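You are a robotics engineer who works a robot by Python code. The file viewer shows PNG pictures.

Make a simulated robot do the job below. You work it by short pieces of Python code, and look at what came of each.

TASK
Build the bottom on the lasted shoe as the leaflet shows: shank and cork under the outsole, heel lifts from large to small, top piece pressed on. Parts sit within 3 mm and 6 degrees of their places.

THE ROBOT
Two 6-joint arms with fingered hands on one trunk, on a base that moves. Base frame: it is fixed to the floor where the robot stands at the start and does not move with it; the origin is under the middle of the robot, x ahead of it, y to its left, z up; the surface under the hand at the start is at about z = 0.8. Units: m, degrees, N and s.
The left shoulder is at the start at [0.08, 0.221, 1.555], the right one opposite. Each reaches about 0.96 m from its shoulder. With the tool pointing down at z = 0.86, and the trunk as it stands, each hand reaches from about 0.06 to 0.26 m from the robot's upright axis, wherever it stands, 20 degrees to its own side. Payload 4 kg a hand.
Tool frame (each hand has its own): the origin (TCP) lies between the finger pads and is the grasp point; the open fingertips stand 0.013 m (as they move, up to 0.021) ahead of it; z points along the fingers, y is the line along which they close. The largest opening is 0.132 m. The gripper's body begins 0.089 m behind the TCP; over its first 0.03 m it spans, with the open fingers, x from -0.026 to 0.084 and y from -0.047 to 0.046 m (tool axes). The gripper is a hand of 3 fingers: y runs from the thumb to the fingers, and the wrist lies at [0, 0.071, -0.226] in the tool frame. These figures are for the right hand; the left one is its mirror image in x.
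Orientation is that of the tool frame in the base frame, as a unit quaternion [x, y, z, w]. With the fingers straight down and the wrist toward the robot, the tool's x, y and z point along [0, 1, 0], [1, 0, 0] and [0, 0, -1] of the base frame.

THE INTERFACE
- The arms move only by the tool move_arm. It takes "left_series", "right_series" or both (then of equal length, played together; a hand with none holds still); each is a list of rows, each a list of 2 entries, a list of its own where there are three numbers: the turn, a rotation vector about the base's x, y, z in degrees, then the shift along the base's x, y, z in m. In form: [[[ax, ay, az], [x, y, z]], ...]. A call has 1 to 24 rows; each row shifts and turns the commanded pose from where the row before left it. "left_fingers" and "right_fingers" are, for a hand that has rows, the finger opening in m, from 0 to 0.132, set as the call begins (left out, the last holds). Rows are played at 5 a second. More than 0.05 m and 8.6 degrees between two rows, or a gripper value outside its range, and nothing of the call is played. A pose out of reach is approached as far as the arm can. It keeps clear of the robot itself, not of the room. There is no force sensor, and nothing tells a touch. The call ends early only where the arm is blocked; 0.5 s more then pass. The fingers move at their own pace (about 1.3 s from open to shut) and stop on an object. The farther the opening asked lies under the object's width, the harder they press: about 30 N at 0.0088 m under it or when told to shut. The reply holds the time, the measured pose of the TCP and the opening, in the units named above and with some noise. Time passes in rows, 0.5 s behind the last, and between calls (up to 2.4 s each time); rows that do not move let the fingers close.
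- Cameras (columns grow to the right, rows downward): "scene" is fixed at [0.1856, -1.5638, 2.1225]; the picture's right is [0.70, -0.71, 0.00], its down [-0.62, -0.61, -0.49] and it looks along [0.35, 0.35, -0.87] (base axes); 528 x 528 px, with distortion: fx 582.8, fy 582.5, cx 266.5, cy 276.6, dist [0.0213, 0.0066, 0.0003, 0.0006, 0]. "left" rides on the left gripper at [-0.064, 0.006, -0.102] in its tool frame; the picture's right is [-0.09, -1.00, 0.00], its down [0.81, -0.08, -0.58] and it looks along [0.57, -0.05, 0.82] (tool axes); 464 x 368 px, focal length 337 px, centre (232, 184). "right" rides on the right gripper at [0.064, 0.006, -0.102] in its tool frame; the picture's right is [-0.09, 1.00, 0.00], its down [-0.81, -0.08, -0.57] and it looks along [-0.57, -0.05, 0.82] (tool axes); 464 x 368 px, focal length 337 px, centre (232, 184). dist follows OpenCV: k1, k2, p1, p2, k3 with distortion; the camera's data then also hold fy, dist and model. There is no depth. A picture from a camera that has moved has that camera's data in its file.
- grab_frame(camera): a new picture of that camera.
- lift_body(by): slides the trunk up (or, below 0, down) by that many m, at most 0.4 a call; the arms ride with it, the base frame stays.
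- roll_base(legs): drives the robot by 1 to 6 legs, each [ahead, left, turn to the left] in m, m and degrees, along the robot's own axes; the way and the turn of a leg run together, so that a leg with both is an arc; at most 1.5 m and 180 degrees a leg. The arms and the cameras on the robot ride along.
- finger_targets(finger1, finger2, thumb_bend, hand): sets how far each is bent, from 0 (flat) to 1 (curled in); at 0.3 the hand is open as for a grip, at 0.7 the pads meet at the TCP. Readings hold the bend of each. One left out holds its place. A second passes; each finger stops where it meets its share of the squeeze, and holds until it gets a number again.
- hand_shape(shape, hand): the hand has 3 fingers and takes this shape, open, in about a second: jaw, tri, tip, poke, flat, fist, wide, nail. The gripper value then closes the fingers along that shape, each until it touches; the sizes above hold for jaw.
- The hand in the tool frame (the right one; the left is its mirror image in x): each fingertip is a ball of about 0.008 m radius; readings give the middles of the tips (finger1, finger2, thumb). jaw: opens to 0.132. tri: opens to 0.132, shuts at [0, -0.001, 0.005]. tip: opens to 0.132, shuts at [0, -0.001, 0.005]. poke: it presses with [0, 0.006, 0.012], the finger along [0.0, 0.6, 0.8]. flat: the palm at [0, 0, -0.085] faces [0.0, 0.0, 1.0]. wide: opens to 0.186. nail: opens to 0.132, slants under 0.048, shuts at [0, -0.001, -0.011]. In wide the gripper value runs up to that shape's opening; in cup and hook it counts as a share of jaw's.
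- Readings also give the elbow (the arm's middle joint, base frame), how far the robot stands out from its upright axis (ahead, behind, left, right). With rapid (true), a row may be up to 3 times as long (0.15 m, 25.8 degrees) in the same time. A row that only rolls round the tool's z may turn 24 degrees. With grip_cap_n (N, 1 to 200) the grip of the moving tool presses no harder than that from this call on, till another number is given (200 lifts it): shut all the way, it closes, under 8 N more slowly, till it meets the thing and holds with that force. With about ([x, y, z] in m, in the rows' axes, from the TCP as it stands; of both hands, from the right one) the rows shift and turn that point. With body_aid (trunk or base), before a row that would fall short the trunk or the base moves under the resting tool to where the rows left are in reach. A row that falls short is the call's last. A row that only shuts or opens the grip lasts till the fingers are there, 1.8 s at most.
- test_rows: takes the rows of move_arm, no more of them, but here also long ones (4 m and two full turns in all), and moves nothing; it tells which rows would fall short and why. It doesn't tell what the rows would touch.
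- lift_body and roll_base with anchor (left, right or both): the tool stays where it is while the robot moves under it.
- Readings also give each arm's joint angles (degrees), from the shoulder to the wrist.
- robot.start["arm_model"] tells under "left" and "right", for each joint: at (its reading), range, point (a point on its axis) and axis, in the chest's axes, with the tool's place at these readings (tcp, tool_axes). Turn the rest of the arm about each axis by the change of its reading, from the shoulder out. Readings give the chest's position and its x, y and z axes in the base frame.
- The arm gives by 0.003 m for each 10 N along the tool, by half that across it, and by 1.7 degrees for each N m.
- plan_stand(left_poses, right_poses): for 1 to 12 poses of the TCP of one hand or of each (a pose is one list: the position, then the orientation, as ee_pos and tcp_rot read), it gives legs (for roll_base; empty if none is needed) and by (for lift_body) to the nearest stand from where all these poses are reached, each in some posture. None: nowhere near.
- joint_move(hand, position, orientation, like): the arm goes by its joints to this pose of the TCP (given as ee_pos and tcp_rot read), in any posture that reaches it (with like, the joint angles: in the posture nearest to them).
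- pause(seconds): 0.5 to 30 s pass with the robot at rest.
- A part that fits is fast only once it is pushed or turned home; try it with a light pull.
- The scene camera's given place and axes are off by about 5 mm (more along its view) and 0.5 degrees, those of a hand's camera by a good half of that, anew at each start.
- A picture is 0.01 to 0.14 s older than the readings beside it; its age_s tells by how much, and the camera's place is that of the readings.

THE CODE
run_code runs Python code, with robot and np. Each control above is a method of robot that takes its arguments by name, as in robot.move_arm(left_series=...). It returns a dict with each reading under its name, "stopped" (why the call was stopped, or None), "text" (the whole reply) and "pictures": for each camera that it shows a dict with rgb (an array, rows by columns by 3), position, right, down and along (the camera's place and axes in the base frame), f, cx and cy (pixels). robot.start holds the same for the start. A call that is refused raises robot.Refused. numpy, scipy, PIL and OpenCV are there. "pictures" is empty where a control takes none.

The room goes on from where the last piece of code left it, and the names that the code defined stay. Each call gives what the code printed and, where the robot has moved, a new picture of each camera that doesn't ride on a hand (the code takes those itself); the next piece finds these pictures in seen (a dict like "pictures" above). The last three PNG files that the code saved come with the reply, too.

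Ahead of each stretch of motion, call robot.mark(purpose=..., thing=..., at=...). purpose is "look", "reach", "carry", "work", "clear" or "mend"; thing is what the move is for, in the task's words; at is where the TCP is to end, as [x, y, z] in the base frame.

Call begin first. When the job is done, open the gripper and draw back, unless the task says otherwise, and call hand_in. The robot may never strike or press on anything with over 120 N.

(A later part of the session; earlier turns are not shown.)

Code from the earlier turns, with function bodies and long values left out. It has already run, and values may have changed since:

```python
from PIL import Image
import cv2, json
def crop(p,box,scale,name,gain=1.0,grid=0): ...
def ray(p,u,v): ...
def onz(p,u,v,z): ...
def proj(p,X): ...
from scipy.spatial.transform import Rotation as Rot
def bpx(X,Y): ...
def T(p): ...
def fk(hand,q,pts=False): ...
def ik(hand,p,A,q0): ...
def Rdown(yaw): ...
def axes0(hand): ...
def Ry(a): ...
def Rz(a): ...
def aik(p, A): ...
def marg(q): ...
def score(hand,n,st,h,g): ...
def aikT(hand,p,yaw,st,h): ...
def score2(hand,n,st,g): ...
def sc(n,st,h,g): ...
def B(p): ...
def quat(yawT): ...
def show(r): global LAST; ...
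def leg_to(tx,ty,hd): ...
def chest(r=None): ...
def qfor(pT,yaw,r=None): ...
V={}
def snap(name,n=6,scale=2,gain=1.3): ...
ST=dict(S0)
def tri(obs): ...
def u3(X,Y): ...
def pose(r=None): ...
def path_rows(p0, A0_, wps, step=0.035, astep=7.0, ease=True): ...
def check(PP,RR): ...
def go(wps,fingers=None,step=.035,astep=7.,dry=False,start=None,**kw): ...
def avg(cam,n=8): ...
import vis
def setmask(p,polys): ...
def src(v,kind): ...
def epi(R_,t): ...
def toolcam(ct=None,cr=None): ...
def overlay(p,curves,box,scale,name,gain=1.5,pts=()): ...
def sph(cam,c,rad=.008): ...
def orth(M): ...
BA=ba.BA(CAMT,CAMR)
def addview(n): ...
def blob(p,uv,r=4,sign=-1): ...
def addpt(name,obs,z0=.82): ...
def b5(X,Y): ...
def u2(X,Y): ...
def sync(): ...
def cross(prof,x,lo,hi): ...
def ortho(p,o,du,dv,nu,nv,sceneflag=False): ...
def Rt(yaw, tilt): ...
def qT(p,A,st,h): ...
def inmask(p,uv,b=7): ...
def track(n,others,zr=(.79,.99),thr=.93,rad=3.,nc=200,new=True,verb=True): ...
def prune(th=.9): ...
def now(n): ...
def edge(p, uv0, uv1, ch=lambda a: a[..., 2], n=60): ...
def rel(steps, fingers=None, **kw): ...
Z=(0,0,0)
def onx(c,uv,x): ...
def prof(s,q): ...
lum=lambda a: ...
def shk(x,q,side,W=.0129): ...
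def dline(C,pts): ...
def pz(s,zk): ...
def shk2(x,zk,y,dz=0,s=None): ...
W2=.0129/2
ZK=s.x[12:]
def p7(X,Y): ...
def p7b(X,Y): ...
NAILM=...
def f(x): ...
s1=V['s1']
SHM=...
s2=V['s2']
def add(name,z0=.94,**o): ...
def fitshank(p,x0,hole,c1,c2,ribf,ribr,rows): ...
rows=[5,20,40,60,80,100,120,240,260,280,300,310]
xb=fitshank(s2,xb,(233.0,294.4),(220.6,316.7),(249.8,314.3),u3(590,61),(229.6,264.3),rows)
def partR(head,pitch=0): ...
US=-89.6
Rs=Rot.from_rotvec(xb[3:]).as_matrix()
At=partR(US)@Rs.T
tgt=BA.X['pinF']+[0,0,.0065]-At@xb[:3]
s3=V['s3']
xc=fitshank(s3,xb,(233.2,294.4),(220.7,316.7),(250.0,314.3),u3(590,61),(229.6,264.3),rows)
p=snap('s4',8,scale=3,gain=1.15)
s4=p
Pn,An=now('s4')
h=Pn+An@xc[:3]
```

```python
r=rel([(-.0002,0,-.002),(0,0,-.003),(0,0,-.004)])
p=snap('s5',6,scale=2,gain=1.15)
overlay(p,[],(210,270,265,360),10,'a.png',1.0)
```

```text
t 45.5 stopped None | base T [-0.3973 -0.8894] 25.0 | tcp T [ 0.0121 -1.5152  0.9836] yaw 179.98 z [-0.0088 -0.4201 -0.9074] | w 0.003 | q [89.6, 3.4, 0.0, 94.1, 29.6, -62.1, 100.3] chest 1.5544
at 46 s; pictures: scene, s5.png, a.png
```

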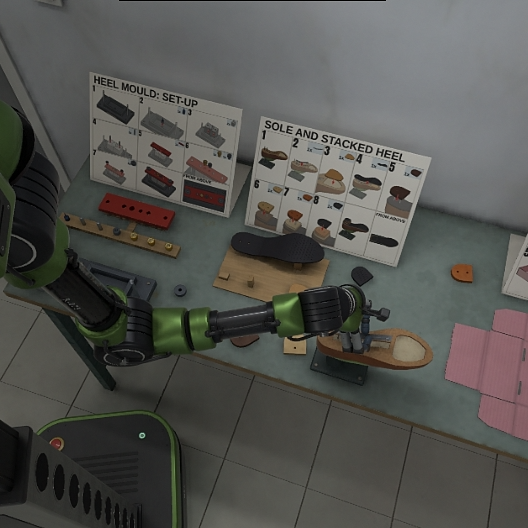

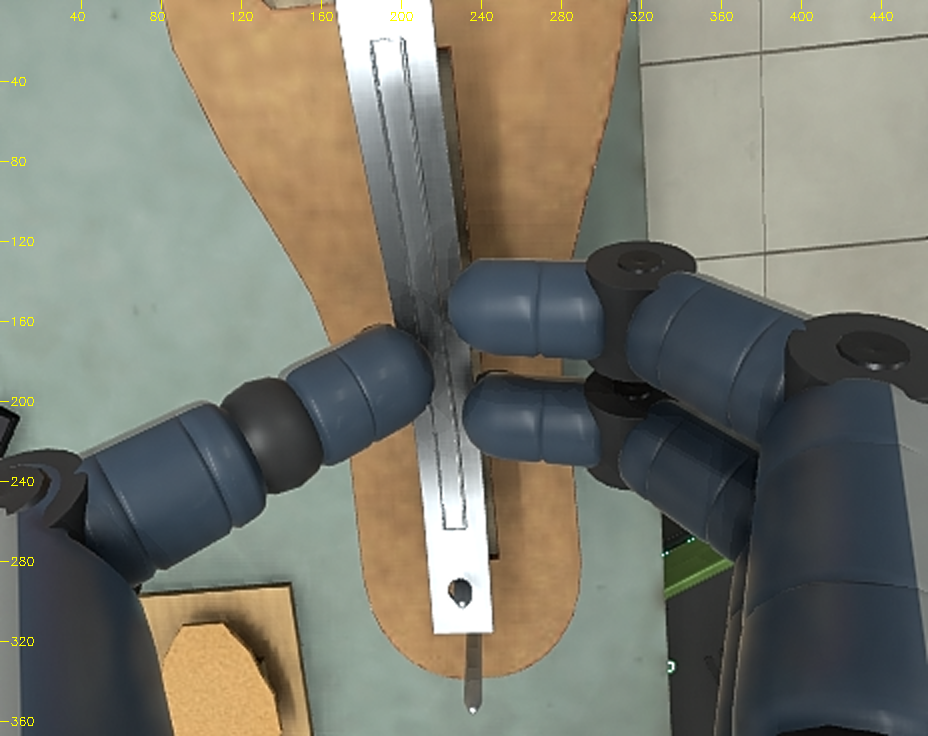

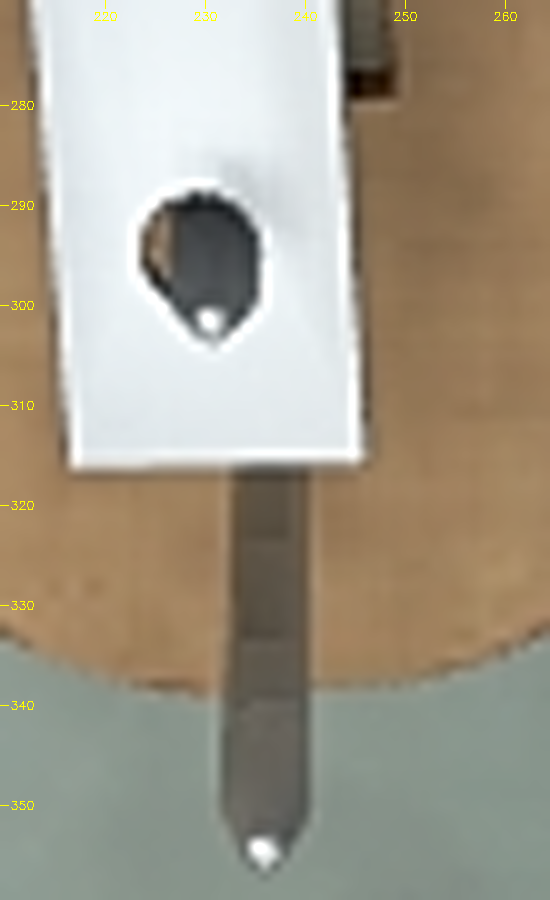

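```python
s5=V['s5']; addview('s5'); s5['mask']=s3['mask']
add('pinR',s5=(*blob(s5,(235.7,354.5),2.5,1),.2)); add('pinF',s5=(*blob(s5,(230.4,301.5),2,1),.3))
r=rel([(0,0,-.006),(0,0,-.008),(0,0,-.008),(0,0,-.006)])
s6=snap('s6',8,scale=3,gain=1.15); addview('s6'); s6['mask']=s3['mask']
overlay(s6,[],(195,260,275,368),8,'a.png',1.0)
```

```text
t 46.8 stopped None | base T [-0.3973 -0.8894] 25.0 | tcp T [ 0.0124 -1.5163  0.9556] yaw 179.98 z [-0.0088 -0.4201 -0.9074] | w 0.003 | q [89.5, 3.4, 0.0, 89.3, 31.0, -58.0, 97.7] chest 1.5544
at 47 s; pictures: scene, s6.png, a.png
```

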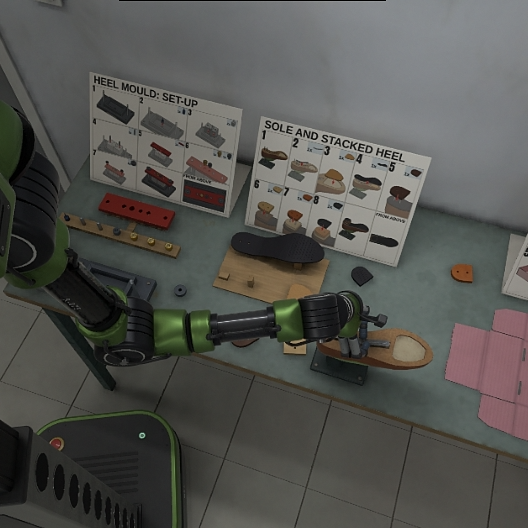

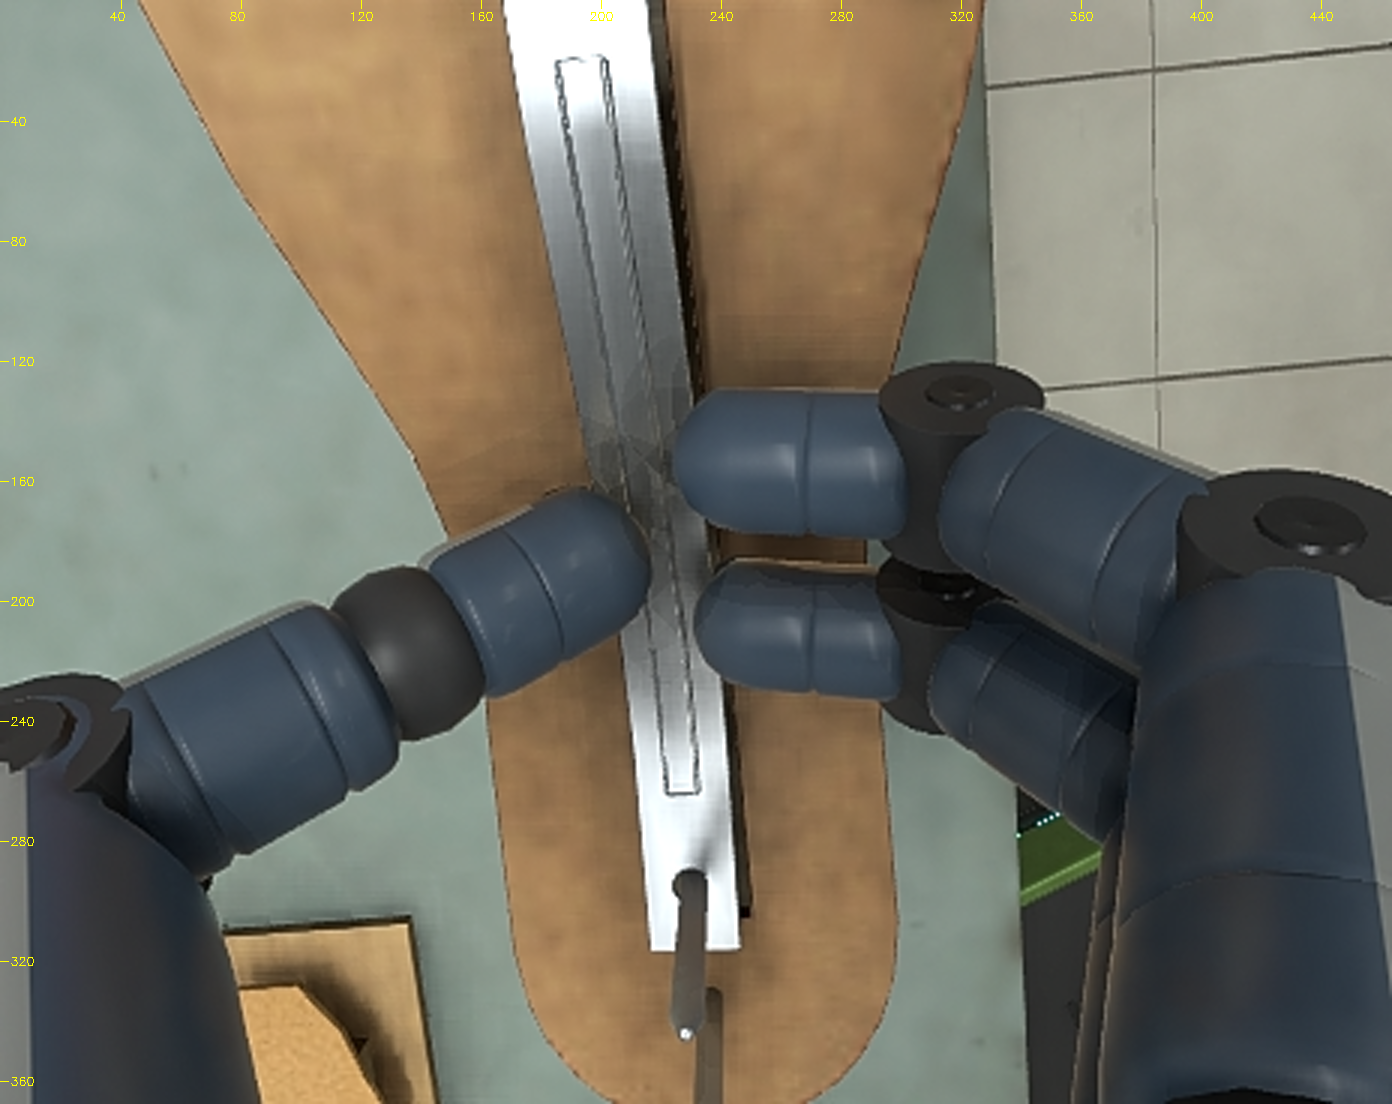

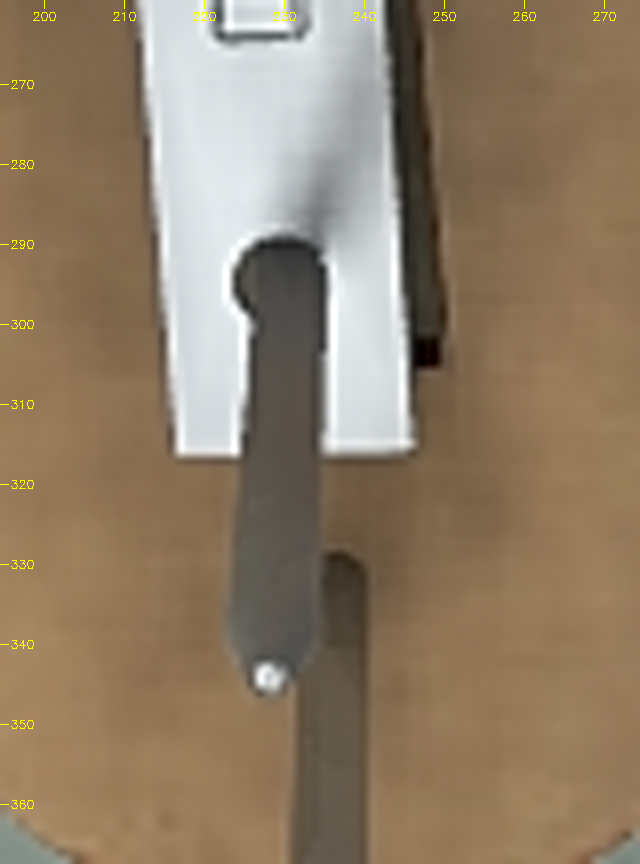

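```python
add('pinF',s6=(228.0,344.0,.25)); add('gRR',s6=(249.8,305.4,.4)); add('pinRb',s6=(236.9,331.4,.4)); add('boardB',s6=(*u3(410,922),.5))
s6['mask']=s6['mask'].copy(); s6['mask'][:,322:]=False; s6['mask'][315:,215:246]=False
track('s5',['s4','s3'],(.795,.98),thr=.94,new=False); track('s6',['s5','s3'],(.795,.98),thr=.94); BA.solve(verbose=False); prune(); BA.solve(verbose=['s5','s6']); sync()
xd=fitshank(s6,xc,(229.4,294.4),(216.4,316.5),(246.4,315.8),u3(582,60),(227,264.2),rows)
Pn,An=now('s6'); print(Pn); h=Pn+An@xd[:3]; print('hole-pinbase',(h-BA.X['pinFb'])*1e3,'front-groove',(Pn+An@shk2(xd,ZK,0,0,.1065)[0]-(BA.X['gFL']+BA.X['gFR'])/2)*1e3,'rear',(Pn+An@shk2(xd,ZK,0,0,-.0098)[0]-(BA.X['gRL']+BA.X['gRR'])/2)*1e3)
for k in ('pinR','pinF','gRR','gFR','gFL'): print(k,BA.X[k],{n:BA.res[(n,k)].round(1).tolist() for n in ('s1','s2','s3','s6') if (n,k) in BA.res})
```

```text
s5 old 13 new 0
s6 old 5 new 61
mount mm [ 0.98  0.   -0.54] deg [ 0.37 -0.04  0.1 ] f,k [-0.0001 -0.0005] pts 366
  s5 42 med 0.13 [-0.15 -1.06  0.07] [-0.08 -0.01  0.03]
  s6 62 med 0.14 [-0.4   0.22  0.68] [-0.02 -0.05 -0.  ]
fit 0.18 [-0.0556 -0.005  -0.0111] [  1.1275 -24.9816  -2.7847]
[ 0.0121 -1.5156  0.9555]
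hole-pinbase [ 0.566   0.6916 11.9059] front-groove [-0.1634  2.6103  7.6804] rear [ 0.697  -0.7936  8.8663]
pinR [ 0.0163 -1.4371  0.9759] {'s1': [-0.1, 0.1], 's2': [-0.0, -0.0], 's3': [0.2, 0.2]}
pinF [ 0.0164 -1.4613  0.9759] {'s1': [-0.0, -0.1], 's2': [0.1, 0.2], 's6': [-0.2, -0.1]}
gRR [ 0.0088 -1.45    0.9332] {'s1': [-0.3, 0.0], 's2': [-0.1, -0.0], 's3': [0.2, -0.0], 's6': [0.3, 0.0]}
gFR [ 0.0093 -1.5698  0.971 ] {'s2': [0.1, -0.0], 's3': [-0.2, 0.1]}
gFL [ 0.0248 -1.5697  0.971 ] {'s2': [-0.0, 0.0]}
at 47 s; pictures: none, as the robot has not moved
```

```python
r=rel([(-.0002,-.0003,-.004),(0,0,-.0025)])
robot.mark(purpose='clear',thing='shank',at=B((.02,-1.515,1.0)).tolist())
r=rel([Z],fingers=.024)
r=rel([(0,0,.008),(.002,0,.02),(.004,0,.022)])
s7=snap('s7',8,scale=3,gain=1.15); addview('s7')
```

```text
t 47.6 stopped None | base T [-0.3973 -0.8894] 25.0 | tcp T [ 0.0117 -1.5162  0.9493] yaw 179.98 z [-0.0088 -0.4201 -0.9074] | w 0.003 | q [89.6, 3.6, 0.0, 88.0, 31.5, -57.1, 96.8] chest 1.5544
t 48.8 stopped None | base T [-0.3973 -0.8894] 25.0 | tcp T [ 0.0116 -1.5159  0.9498] yaw 179.98 z [-0.0088 -0.4201 -0.9074] | w 0.0284 | q [89.7, 3.6, 0.0, 88.0, 31.5, -57.1, 96.8] chest 1.5544
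t 49.9 stopped None | base T [-0.3973 -0.8894] 25.0 | tcp T [ 0.0181 -1.5161  0.9987] yaw 179.98 z [-0.0088 -0.4201 -0.9074] | w 0.0244 | q [88.9, 3.9, 0.0, 96.0, 28.6, -63.8, 102.3] chest 1.5544
at 50 s; pictures: scene, s7.png
```

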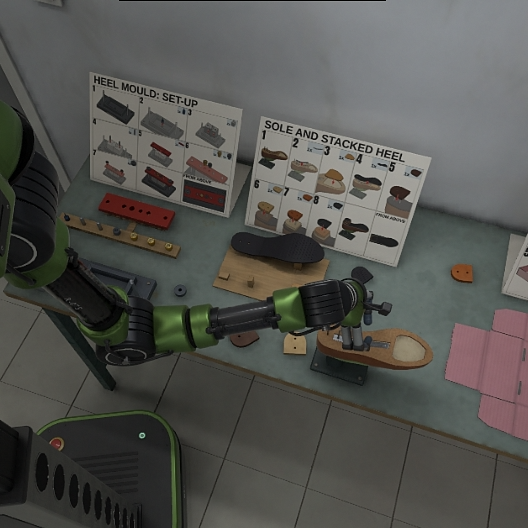

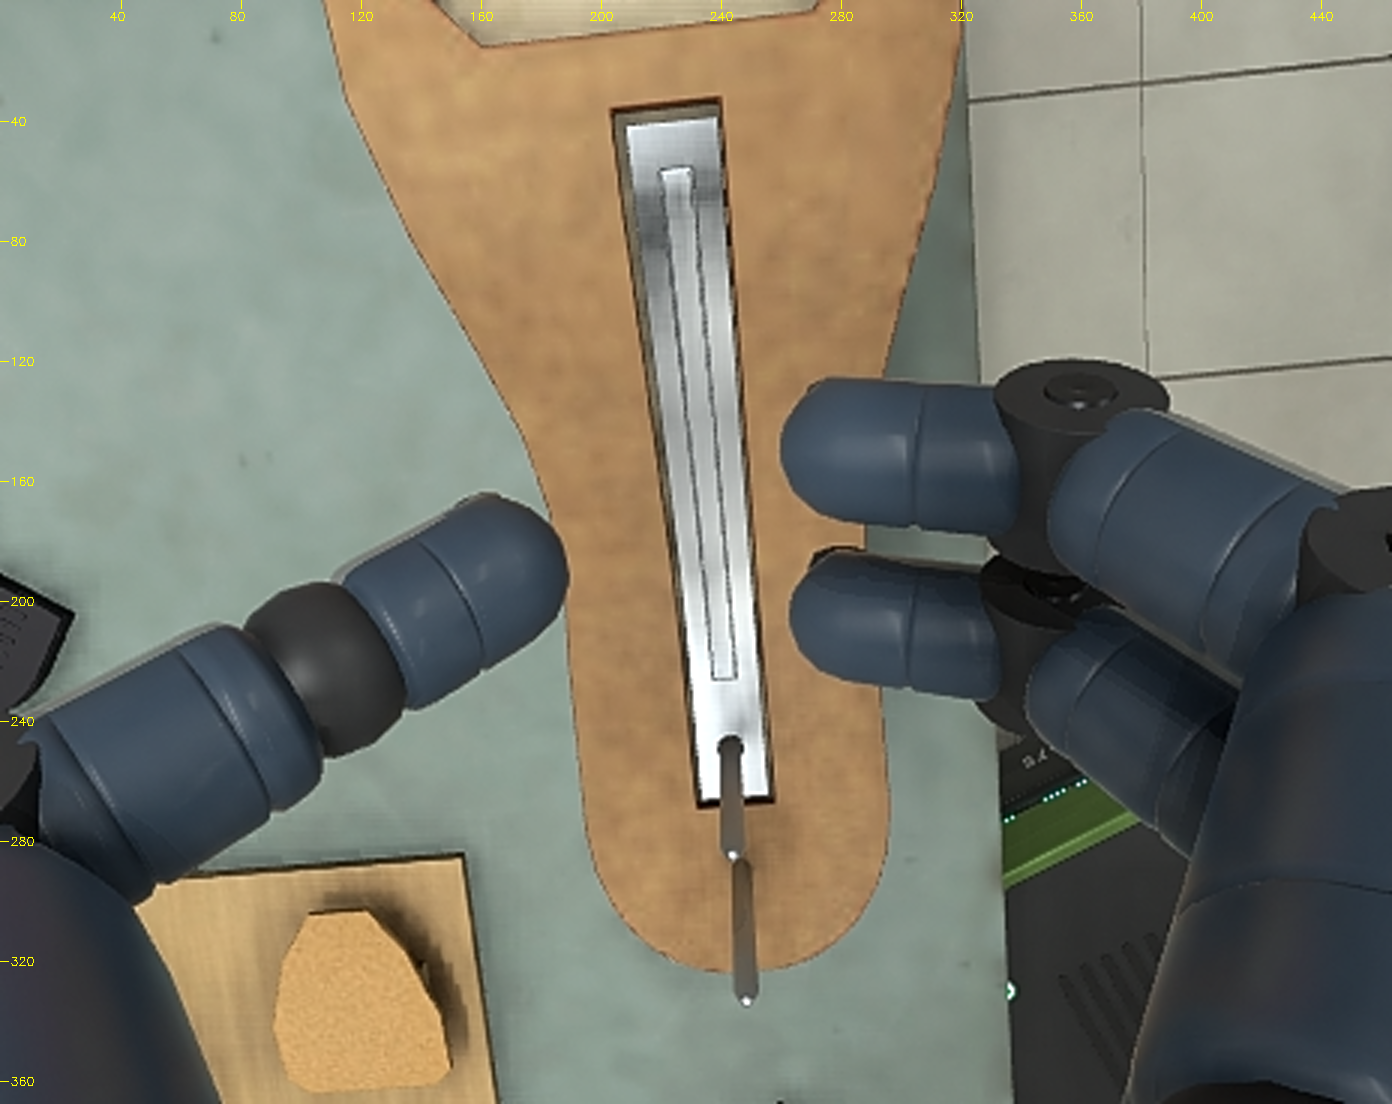

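```python
setmask(s7,NAILM+[[(318,0),(464,0),(464,368),(332,368)],[(198,30),(245,30),(262,275),(256,340),(238,340),(228,272)]])
add('pinF',s7=(*blob(s7,u3(733,855),2.2,1),.25)); add('pinR',s7=(*blob(s7,u3(746,1000),2.5,1),.2)); add('gRL',s7=(*u3(696,807),.4)); add('gRR',s7=(*u3(775,802),.4)); add('gFL',s7=(*u3(610,108),.4)); add('gFR',s7=(*u3(722,96),.4))
add('cav1',s7=(*u3(816,12),.5)); add('cav2',.972,s7=(*u3(482,46),.4),s3=(*u3(451,56),.4),s4=(*u3(432,39),.4)); add('boardB',s7=(*u3(463,857),.5))
add('ck1',.815,s1=(*u3(433,458),.5),s2=(132.2,302.2)); add('ck2',.815,s1=(*u3(495,454),.5),s2=(150.6,301.2))
track('s7',['s3','s2','s1'],(.795,.98),thr=.94); BA.solve(verbose=False); prune(); BA.solve(verbose=['s7']); sync()
for k in ('pinR','pinF','gRR','gFR','gFL','cav1','cav2','ck1','ck2','boardB'): print(k,BA.X[k],BA.sd(k).round(1),{n:BA.res[(n,k)].round(1).tolist() for n in ('s1','s2','s3','s7') if (n,k) in BA.res})
Pn,An=now('s7'); xs=np.r_[(BA.X['pinFb']+[0,0,.0016]-Pn)@An,Rot.from_matrix(An.T@partR(US)).as_rotvec()]
tc=toolcam(*BA.mount())
overlay(s7,[vis.prj(tc,shk2(xs,ZK,k)) for k in (-W2,W2)],(190,20,280,150),8,'a.png',1.0)
overlay(s7,[vis.prj(tc,shk2(xs,ZK,k)) for k in (-W2,W2)],(200,200,290,340),7,'b.png',1.0)
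def topview(p,c,z,half,res,gain=1.3,axes=True):
    n=int(2*half/res); im=ortho(p,(c[0]+half,c[1]+half,z),(0,-res,0),(-res,0,0),n,n); im=np.clip(im*gain,0,255).astype(np.uint8)
    if axes:
        for y_ in np.arange(np.ceil((c[1]-half)*100),(c[1]+half)*100)/100: x=int((c[1]+half-y_)/res); cv2.line(im,(x,0),(x,10),(255,255,0)); cv2.putText(im,f'{y_:.2f}',(x-20,24),0,.4,(255,255,0))
        for x_ in np.arange(np.ceil((c[0]-half)*100),(c[0]+half)*100)/100: y=int((c[0]+half-x_)/res); cv2.line(im,(0,y),(10,y),(255,255,0)); cv2.putText(im,f'{x_:.2f}',(12,y+4),0,.4,(255,255,0))
    return im
zc=BA.X['ck1'][2]
Image.fromarray(np.hstack([topview(s2,(.155,-1.338),zc,.05,.000125),topview(ST,(.022,-1.612),.972,.05,.000125)])).save('c.png')
```

```text
s7 old 60 new 57
mount mm [ 0.96  0.07 -0.56] deg [ 0.37 -0.05  0.1 ] f,k [-0.0001 -0.0004] pts 423
  s7 122 med 0.1 [ 0.07 -0.19 -0.76] [-0.07 -0.   -0.01]
pinR [ 0.0162 -1.4371  0.9762] [0.6 0.8 1. ] {'s1': [-0.1, 0.1], 's2': [-0.0, 0.0], 's3': [0.2, 0.3], 's7': [-0.1, -0.4]}
pinF [ 0.0164 -1.4612  0.9761] [0.7 0.8 1. ] {'s1': [0.0, -0.1], 's2': [0.1, 0.2], 's7': [0.1, -0.1]}
gRR [ 0.0088 -1.45    0.9333] [0.7 0.8 1.1] {'s1': [-0.3, 0.0], 's2': [-0.1, -0.1], 's3': [0.3, -0.1], 's7': [-0.0, 0.5]}
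gFR [ 0.0092 -1.57    0.9702] [0.8 0.9 1.5] {'s2': [0.1, -0.1], 's3': [0.0, 0.1], 's7': [-0.2, 0.1]}
gFL [ 0.0248 -1.5698  0.9702] [0.8 0.9 1.5] {'s2': [0.1, -0.1], 's7': [-0.2, 0.2]}
cav1 [-0.0041 -1.5791  0.9715] [0.8 1.  2. ] {'s2': [0.0, 0.0], 's3': [0.4, 0.0], 's7': [-0.5, -0.1]}
cav2 [ 0.0402 -1.5776  0.9761] [1.3 1.8 4.9] {'s3': [-0.4, 0.1], 's7': [0.1, 0.1]}
ck1 [ 0.1628 -1.3693  0.8135] [1.2 1.4 2.8] {'s1': [0.4, 0.1], 's2': [-0.1, -0.0]}
ck2 [ 0.143  -1.3693  0.8139] [1.1 1.4 2.7] {'s1': [-0.4, -0.1], 's2': [0.1, 0.0]}
boardB [ 0.1132 -1.3797  0.8009] [0.8 1.  1.4] {'s2': [0.2, 0.0], 's3': [-0.4, -0.2], 's7': [-0.0, 0.1]}
at 50 s; pictures: a.png, b.png, c.png
```

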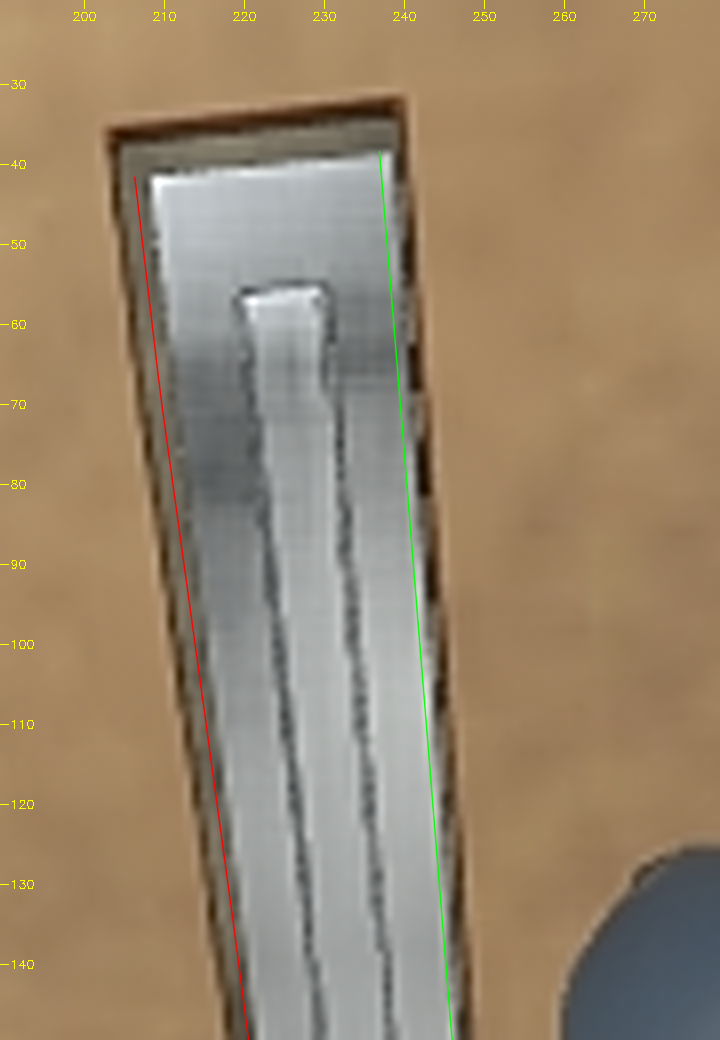

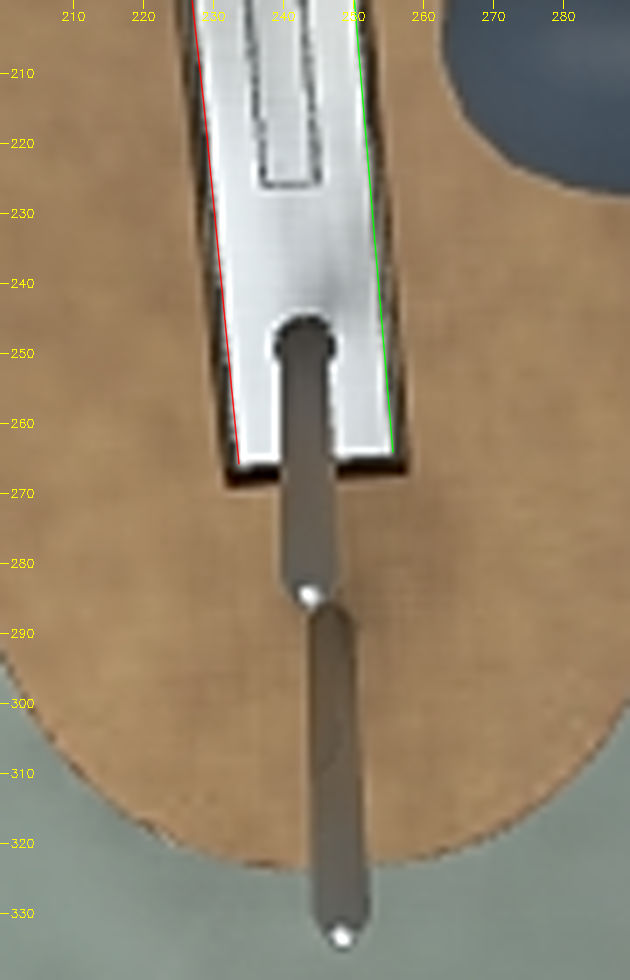

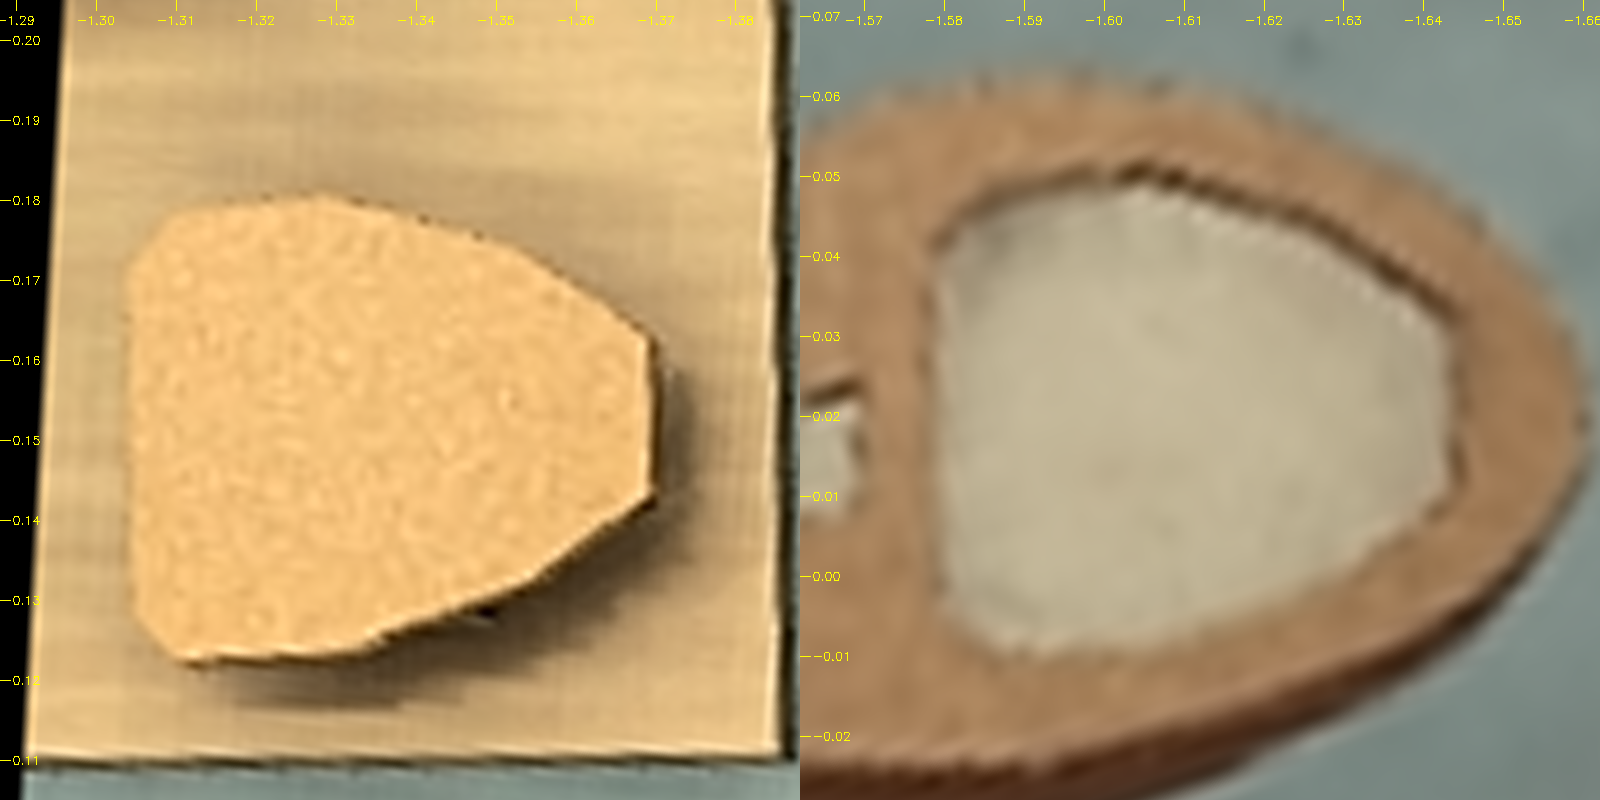

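```python
robot.mark(purpose='reach',thing='cork',at=B((.1505,-1.325,.819)).tolist())
r=robot.hand_shape(shape='jaw',hand='right')
r=go([((.07,-1.45,1.015),Rt(180,16)),((.14,-1.36,.95),Rt(180,4)),((.1505,-1.335,.875),Rt(180,0))],fingers=.074,step=.04,astep=6,start=now('s7'))
r=robot.pause(seconds=.5); print(r['right_fingertips'])
c1=snap('c1',8,scale=3,gain=1.15); addview('c1')
```

```text
9 rows; margins [19, 21, 25, 28, 32, 36, 38, 39, 40, 40]
t 53.1 stopped None | base T [-0.3973 -0.8894] 25.0 | tcp T [ 0.1502 -1.3342  0.8765] yaw 179.99 z [-0.0049  0.004  -1.    ] | w 0.0739 | q [66.9, 7.1, 0.0, 74.9, 31.5, -54.9, 125.9] chest 1.5544
[[0.0118, 0.0447, 0.0055], [-0.0115, 0.0453, 0.0048], [0.0001, -0.0458, 0.0037]]
at 54 s; pictures: scene, c1.png
```

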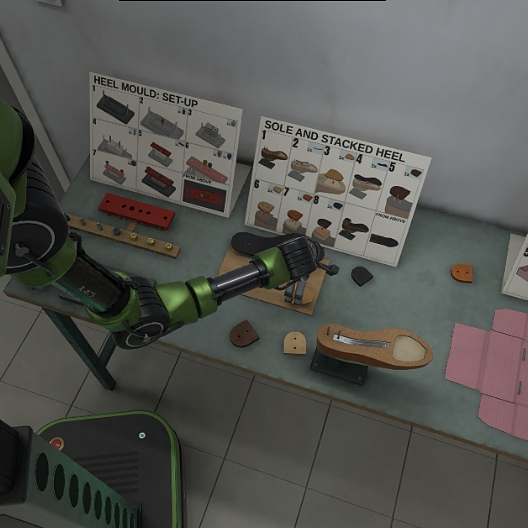

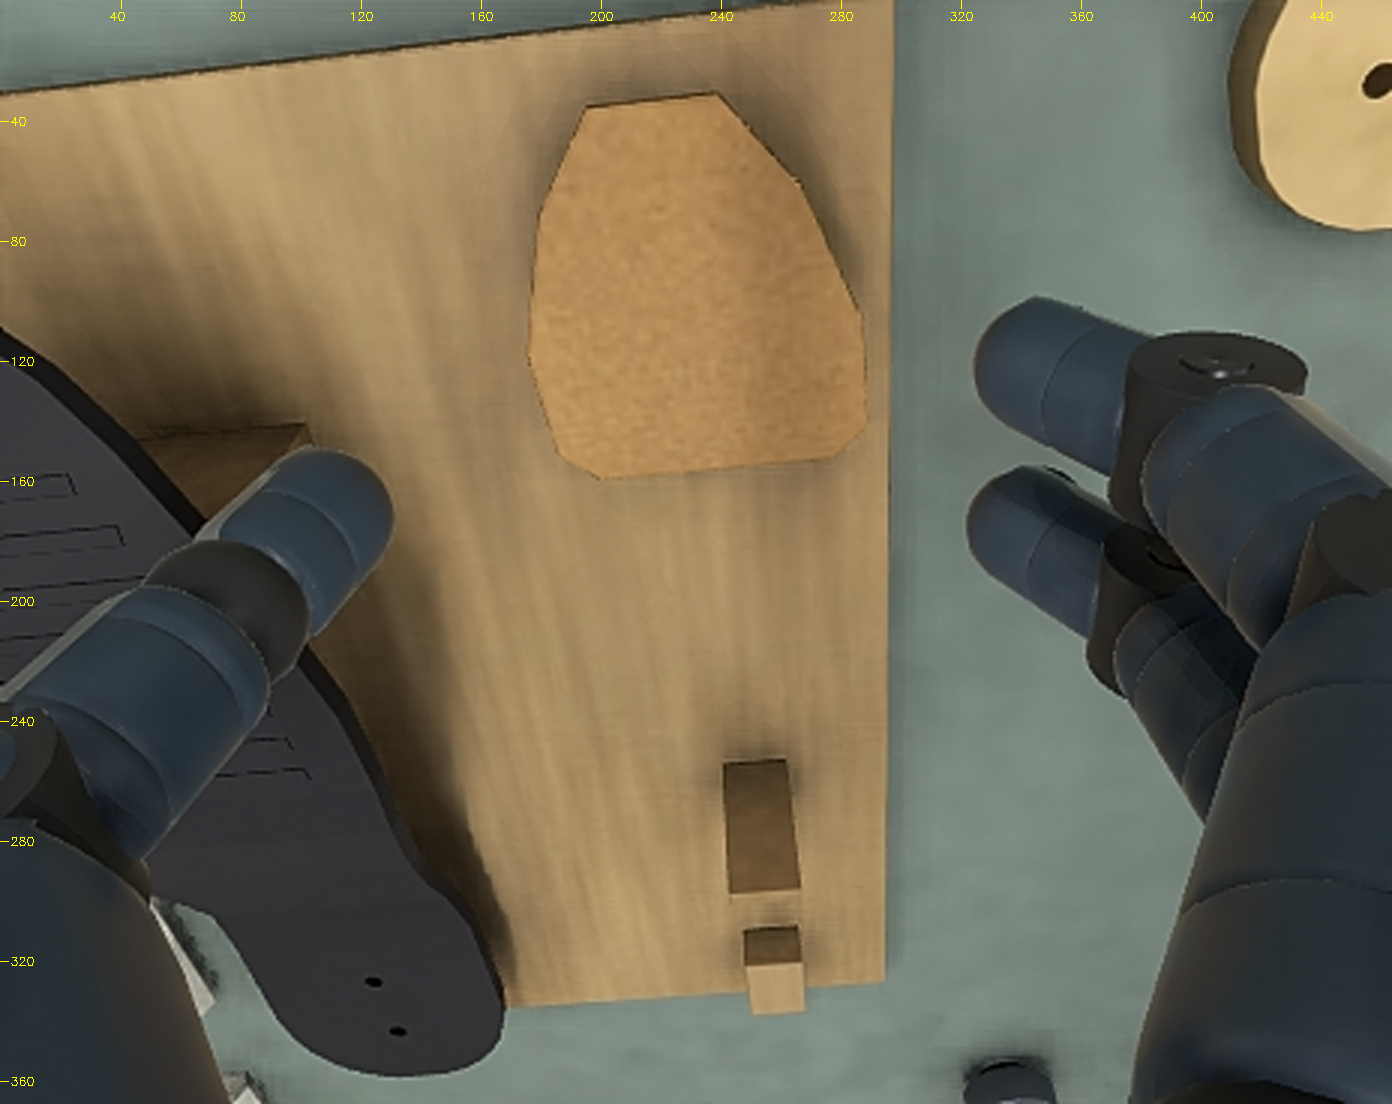

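```python
W74=[[(0,225),(62,175),(100,143),(135,150),(135,190),(55,300),(82,368),(0,368)],[(464,150),(440,105),(340,93),(318,110),(316,190),(398,280),(372,368),(464,368)]]
setmask(c1,W74)
add('ck1',c1=(*u3(587,107),.3)); add('ck2',c1=(*u3(717,94),.3)); add('sole2',c1=(*blob(c1,u3(373,982),4),.25)); add('sole1',c1=(*blob(c1,u3(398,1031),4),.25)); add('boardA',c1=(*u3(886,982),.5)); add('blk5',c1=(*u3(751,1013),.5))
add('ck3',.814,c1=(*u3(600,480),.5),s2=(132.6,359.7,.5)); add('ck4',.814,c1=(*u3(867,430),.4),s2=(177.1,351.3,.4))
track('c1',['s2','s7','s1'],(.795,.87),thr=.92); BA.solve(verbose=False); prune(); BA.solve(verbose=['c1']); sync()
for k in ('ck1','ck2','ck3','ck4','sole1','sole2'): print(k,BA.X[k],BA.sd(k).round(1),BA.res[('c1',k)].round(1))
Pn,An=now('c1'); print(Pn)
zc=np.mean([BA.X[k][2] for k in ('ck1','ck2','ck3','ck4')])
CK=np.array([onz(c1,*u3(*uv),zc) for uv in ((587,107),(717,94),(801,183),(862,316),(867,430),(835,457),(600,480),(559,455),(528,357),(539,215))]); print(CK)
tc=toolcam(*BA.mount())
print('thumb',[onx(tc,u3(*uv),0)[1:] for uv in ((328,513),(226,618),(150,690),(75,775))],[onx(tc,u3(*uv),.009)[1:] for uv in ((-20,770),)])
for z in (.86,.865): print('sole edge',[onz(c1,*u3(*uv),z)[:2] for uv in ((0,350),(60,400),(120,457),(185,527),(300,655),(335,712),(385,805))])
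Image.fromarray(np.hstack([topview(ST,(.25,-1.30),.863,.08,.0002,2.),topview(s1,(.25,-1.30),.863,.08,.0002,2.)])).save('c.png')
overlay(c1,[],(0,90,180,368),4,'a.png',2.2)
```

```text
c1 old 2 new 34
mount mm [ 1.03  0.01 -0.79] deg [ 0.34 -0.03  0.11] f,k [-0.0001 -0.0006] pts 450
  c1 35 med 0.09 [ 0.9  -0.44  0.05] [-0.11 -0.03  0.11]
ck1 [ 0.1623 -1.3696  0.815 ] [0.7 0.9 1.4] [ 0. -0.]
ck2 [ 0.1427 -1.3695  0.8151] [0.7 0.8 1.4] [0. 0.]
ck3 [ 0.1695 -1.3065  0.8181] [0.9 1.7 2.5] [0.1 0.2]
ck4 [ 0.1206 -1.3123  0.818 ] [0.7 1.2 1.8] [-0.1 -0.2]
sole1 [ 0.2502 -1.1399  0.8241] [0.7 0.8 1. ] [0.1 0. ]
sole2 [ 0.2504 -1.1637  0.8241] [0.6 0.8 1. ] [-0.1  0. ]
[ 0.1506 -1.3344  0.8757]
[[ 0.1621 -1.3698  0.8166]
 [ 0.1427 -1.3698  0.8166]
 [ 0.1307 -1.3558  0.8166]
 [ 0.1213 -1.333   0.8166]
 [ 0.1204 -1.3113  0.8166]
 [ 0.1262 -1.3063  0.8166]
 [ 0.1697 -1.3057  0.8166]
 [ 0.1764 -1.3116  0.8166]
 [ 0.1784 -1.3312  0.8166]
 [ 0.1722 -1.3548  0.8166]]
thumb [array([-0.0466,  0.0072]), array([-0.0519, -0.0138]), array([-0.0555, -0.0252]), array([-0.0576, -0.0367])] [array([-0.0575, -0.0444])]
sole edge [array([ 0.2345, -1.357 ]), array([ 0.2301, -1.3496]), array([ 0.226 , -1.3408]), array([ 0.2216, -1.3291]), array([ 0.2131, -1.3047]), array([ 0.2113, -1.2925]), array([ 0.2093, -1.2702])]
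sole edge [array([ 0.2306, -1.3588]), array([ 0.2265, -1.3518]), array([ 0.2225, -1.3433]), array([ 0.2184, -1.3321]), array([ 0.2102, -1.3087]), array([ 0.2085, -1.297 ]), array([ 0.2065, -1.2757])]
at 54 s; pictures: c.png, a.png
```

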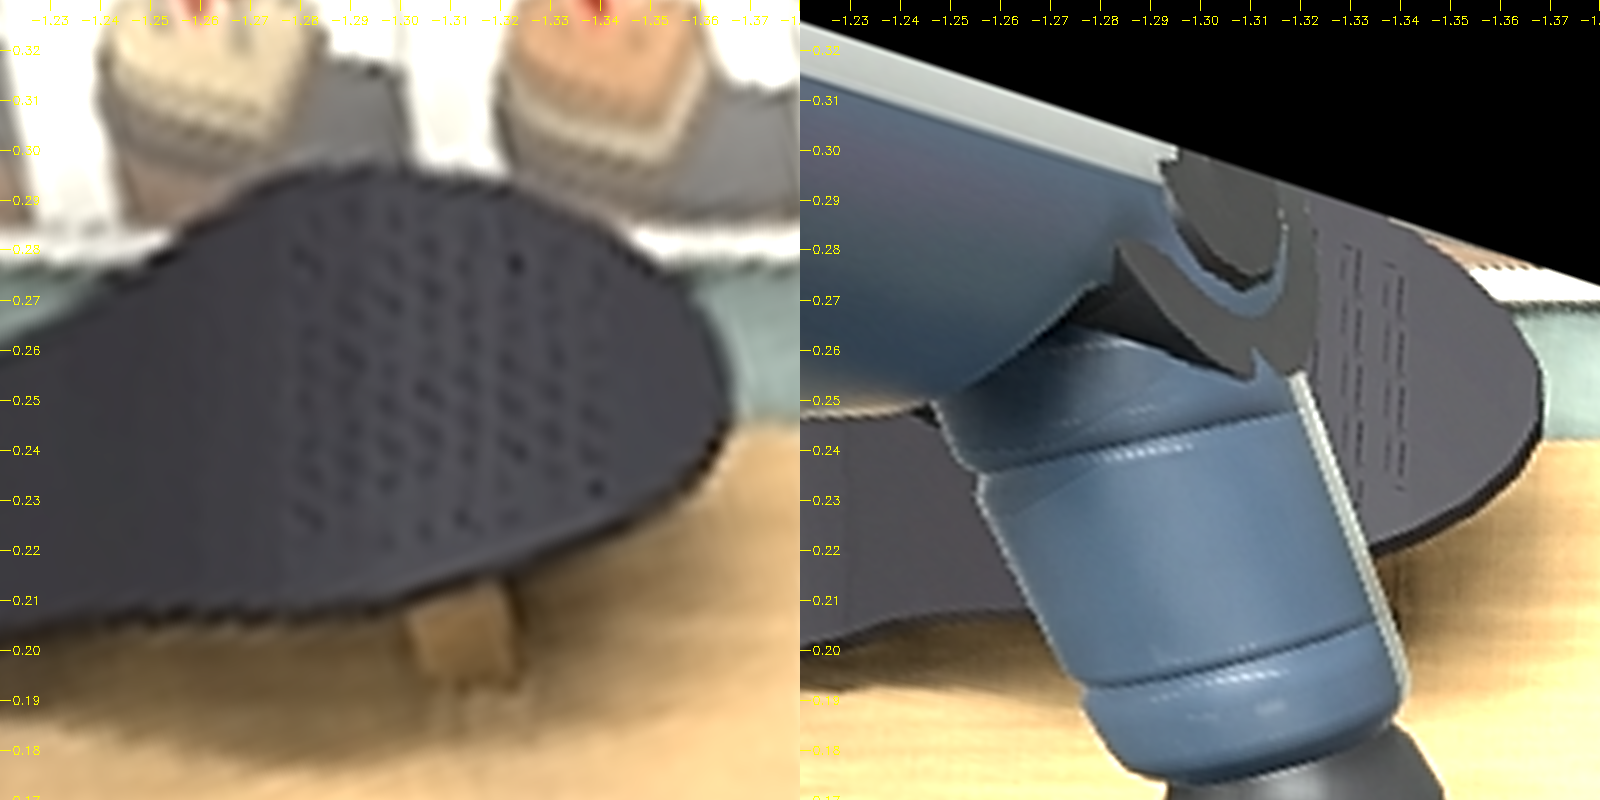

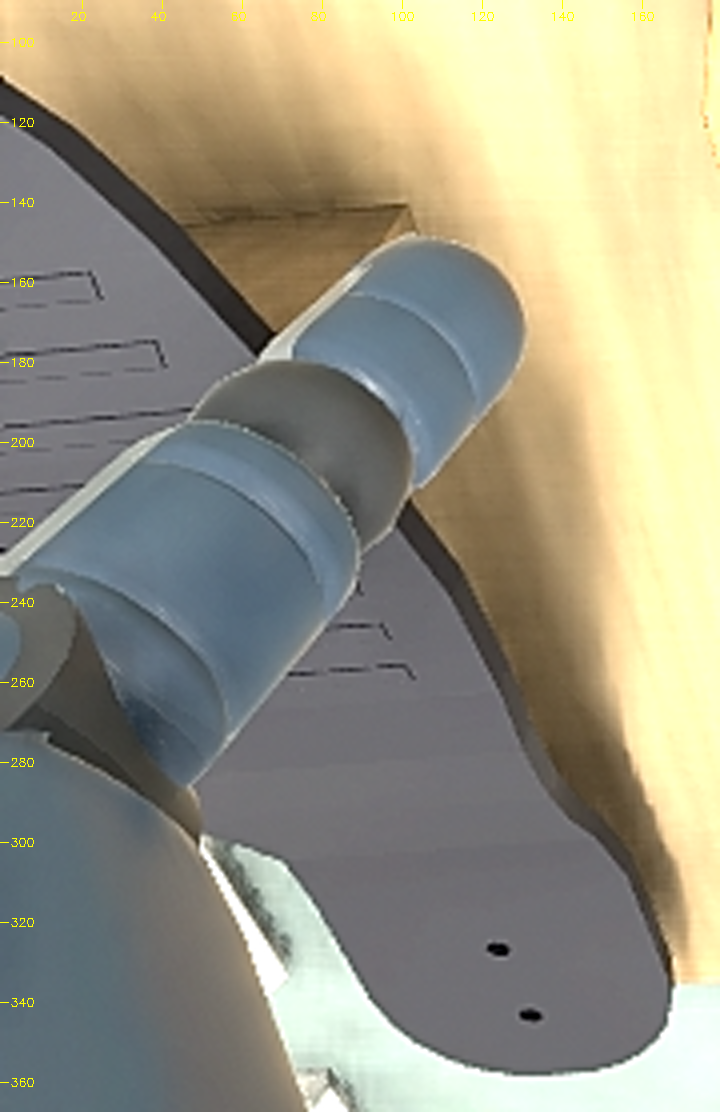

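```python
r=go([((.1481,-1.324,.850),181),((.1481,-1.324,.8222),181)],fingers=.064,step=.014,start=now('c1'))
print(r['right_fingertips'])
c2=snap('c2',8,scale=3,gain=1.15); addview('c2')
```

```text
5 rows; margins [40, 41, 41, 41, 41, 41]
t 55.0 stopped None | base T [-0.3973 -0.8894] 25.0 | tcp T [ 0.1496 -1.3244  0.8235] yaw 181.07 z [ 0.0044  0.0005 -1.    ] | w 0.0633 | q [66.3, 8.7, 0.0, 63.6, 36.7, -46.6, 117.9] chest 1.5544
[[0.0115, 0.0389, 0.0047], [-0.0119, 0.0399, 0.0047], [-0.0006, -0.0408, 0.0044]]
at 55 s; pictures: scene, c2.png
```

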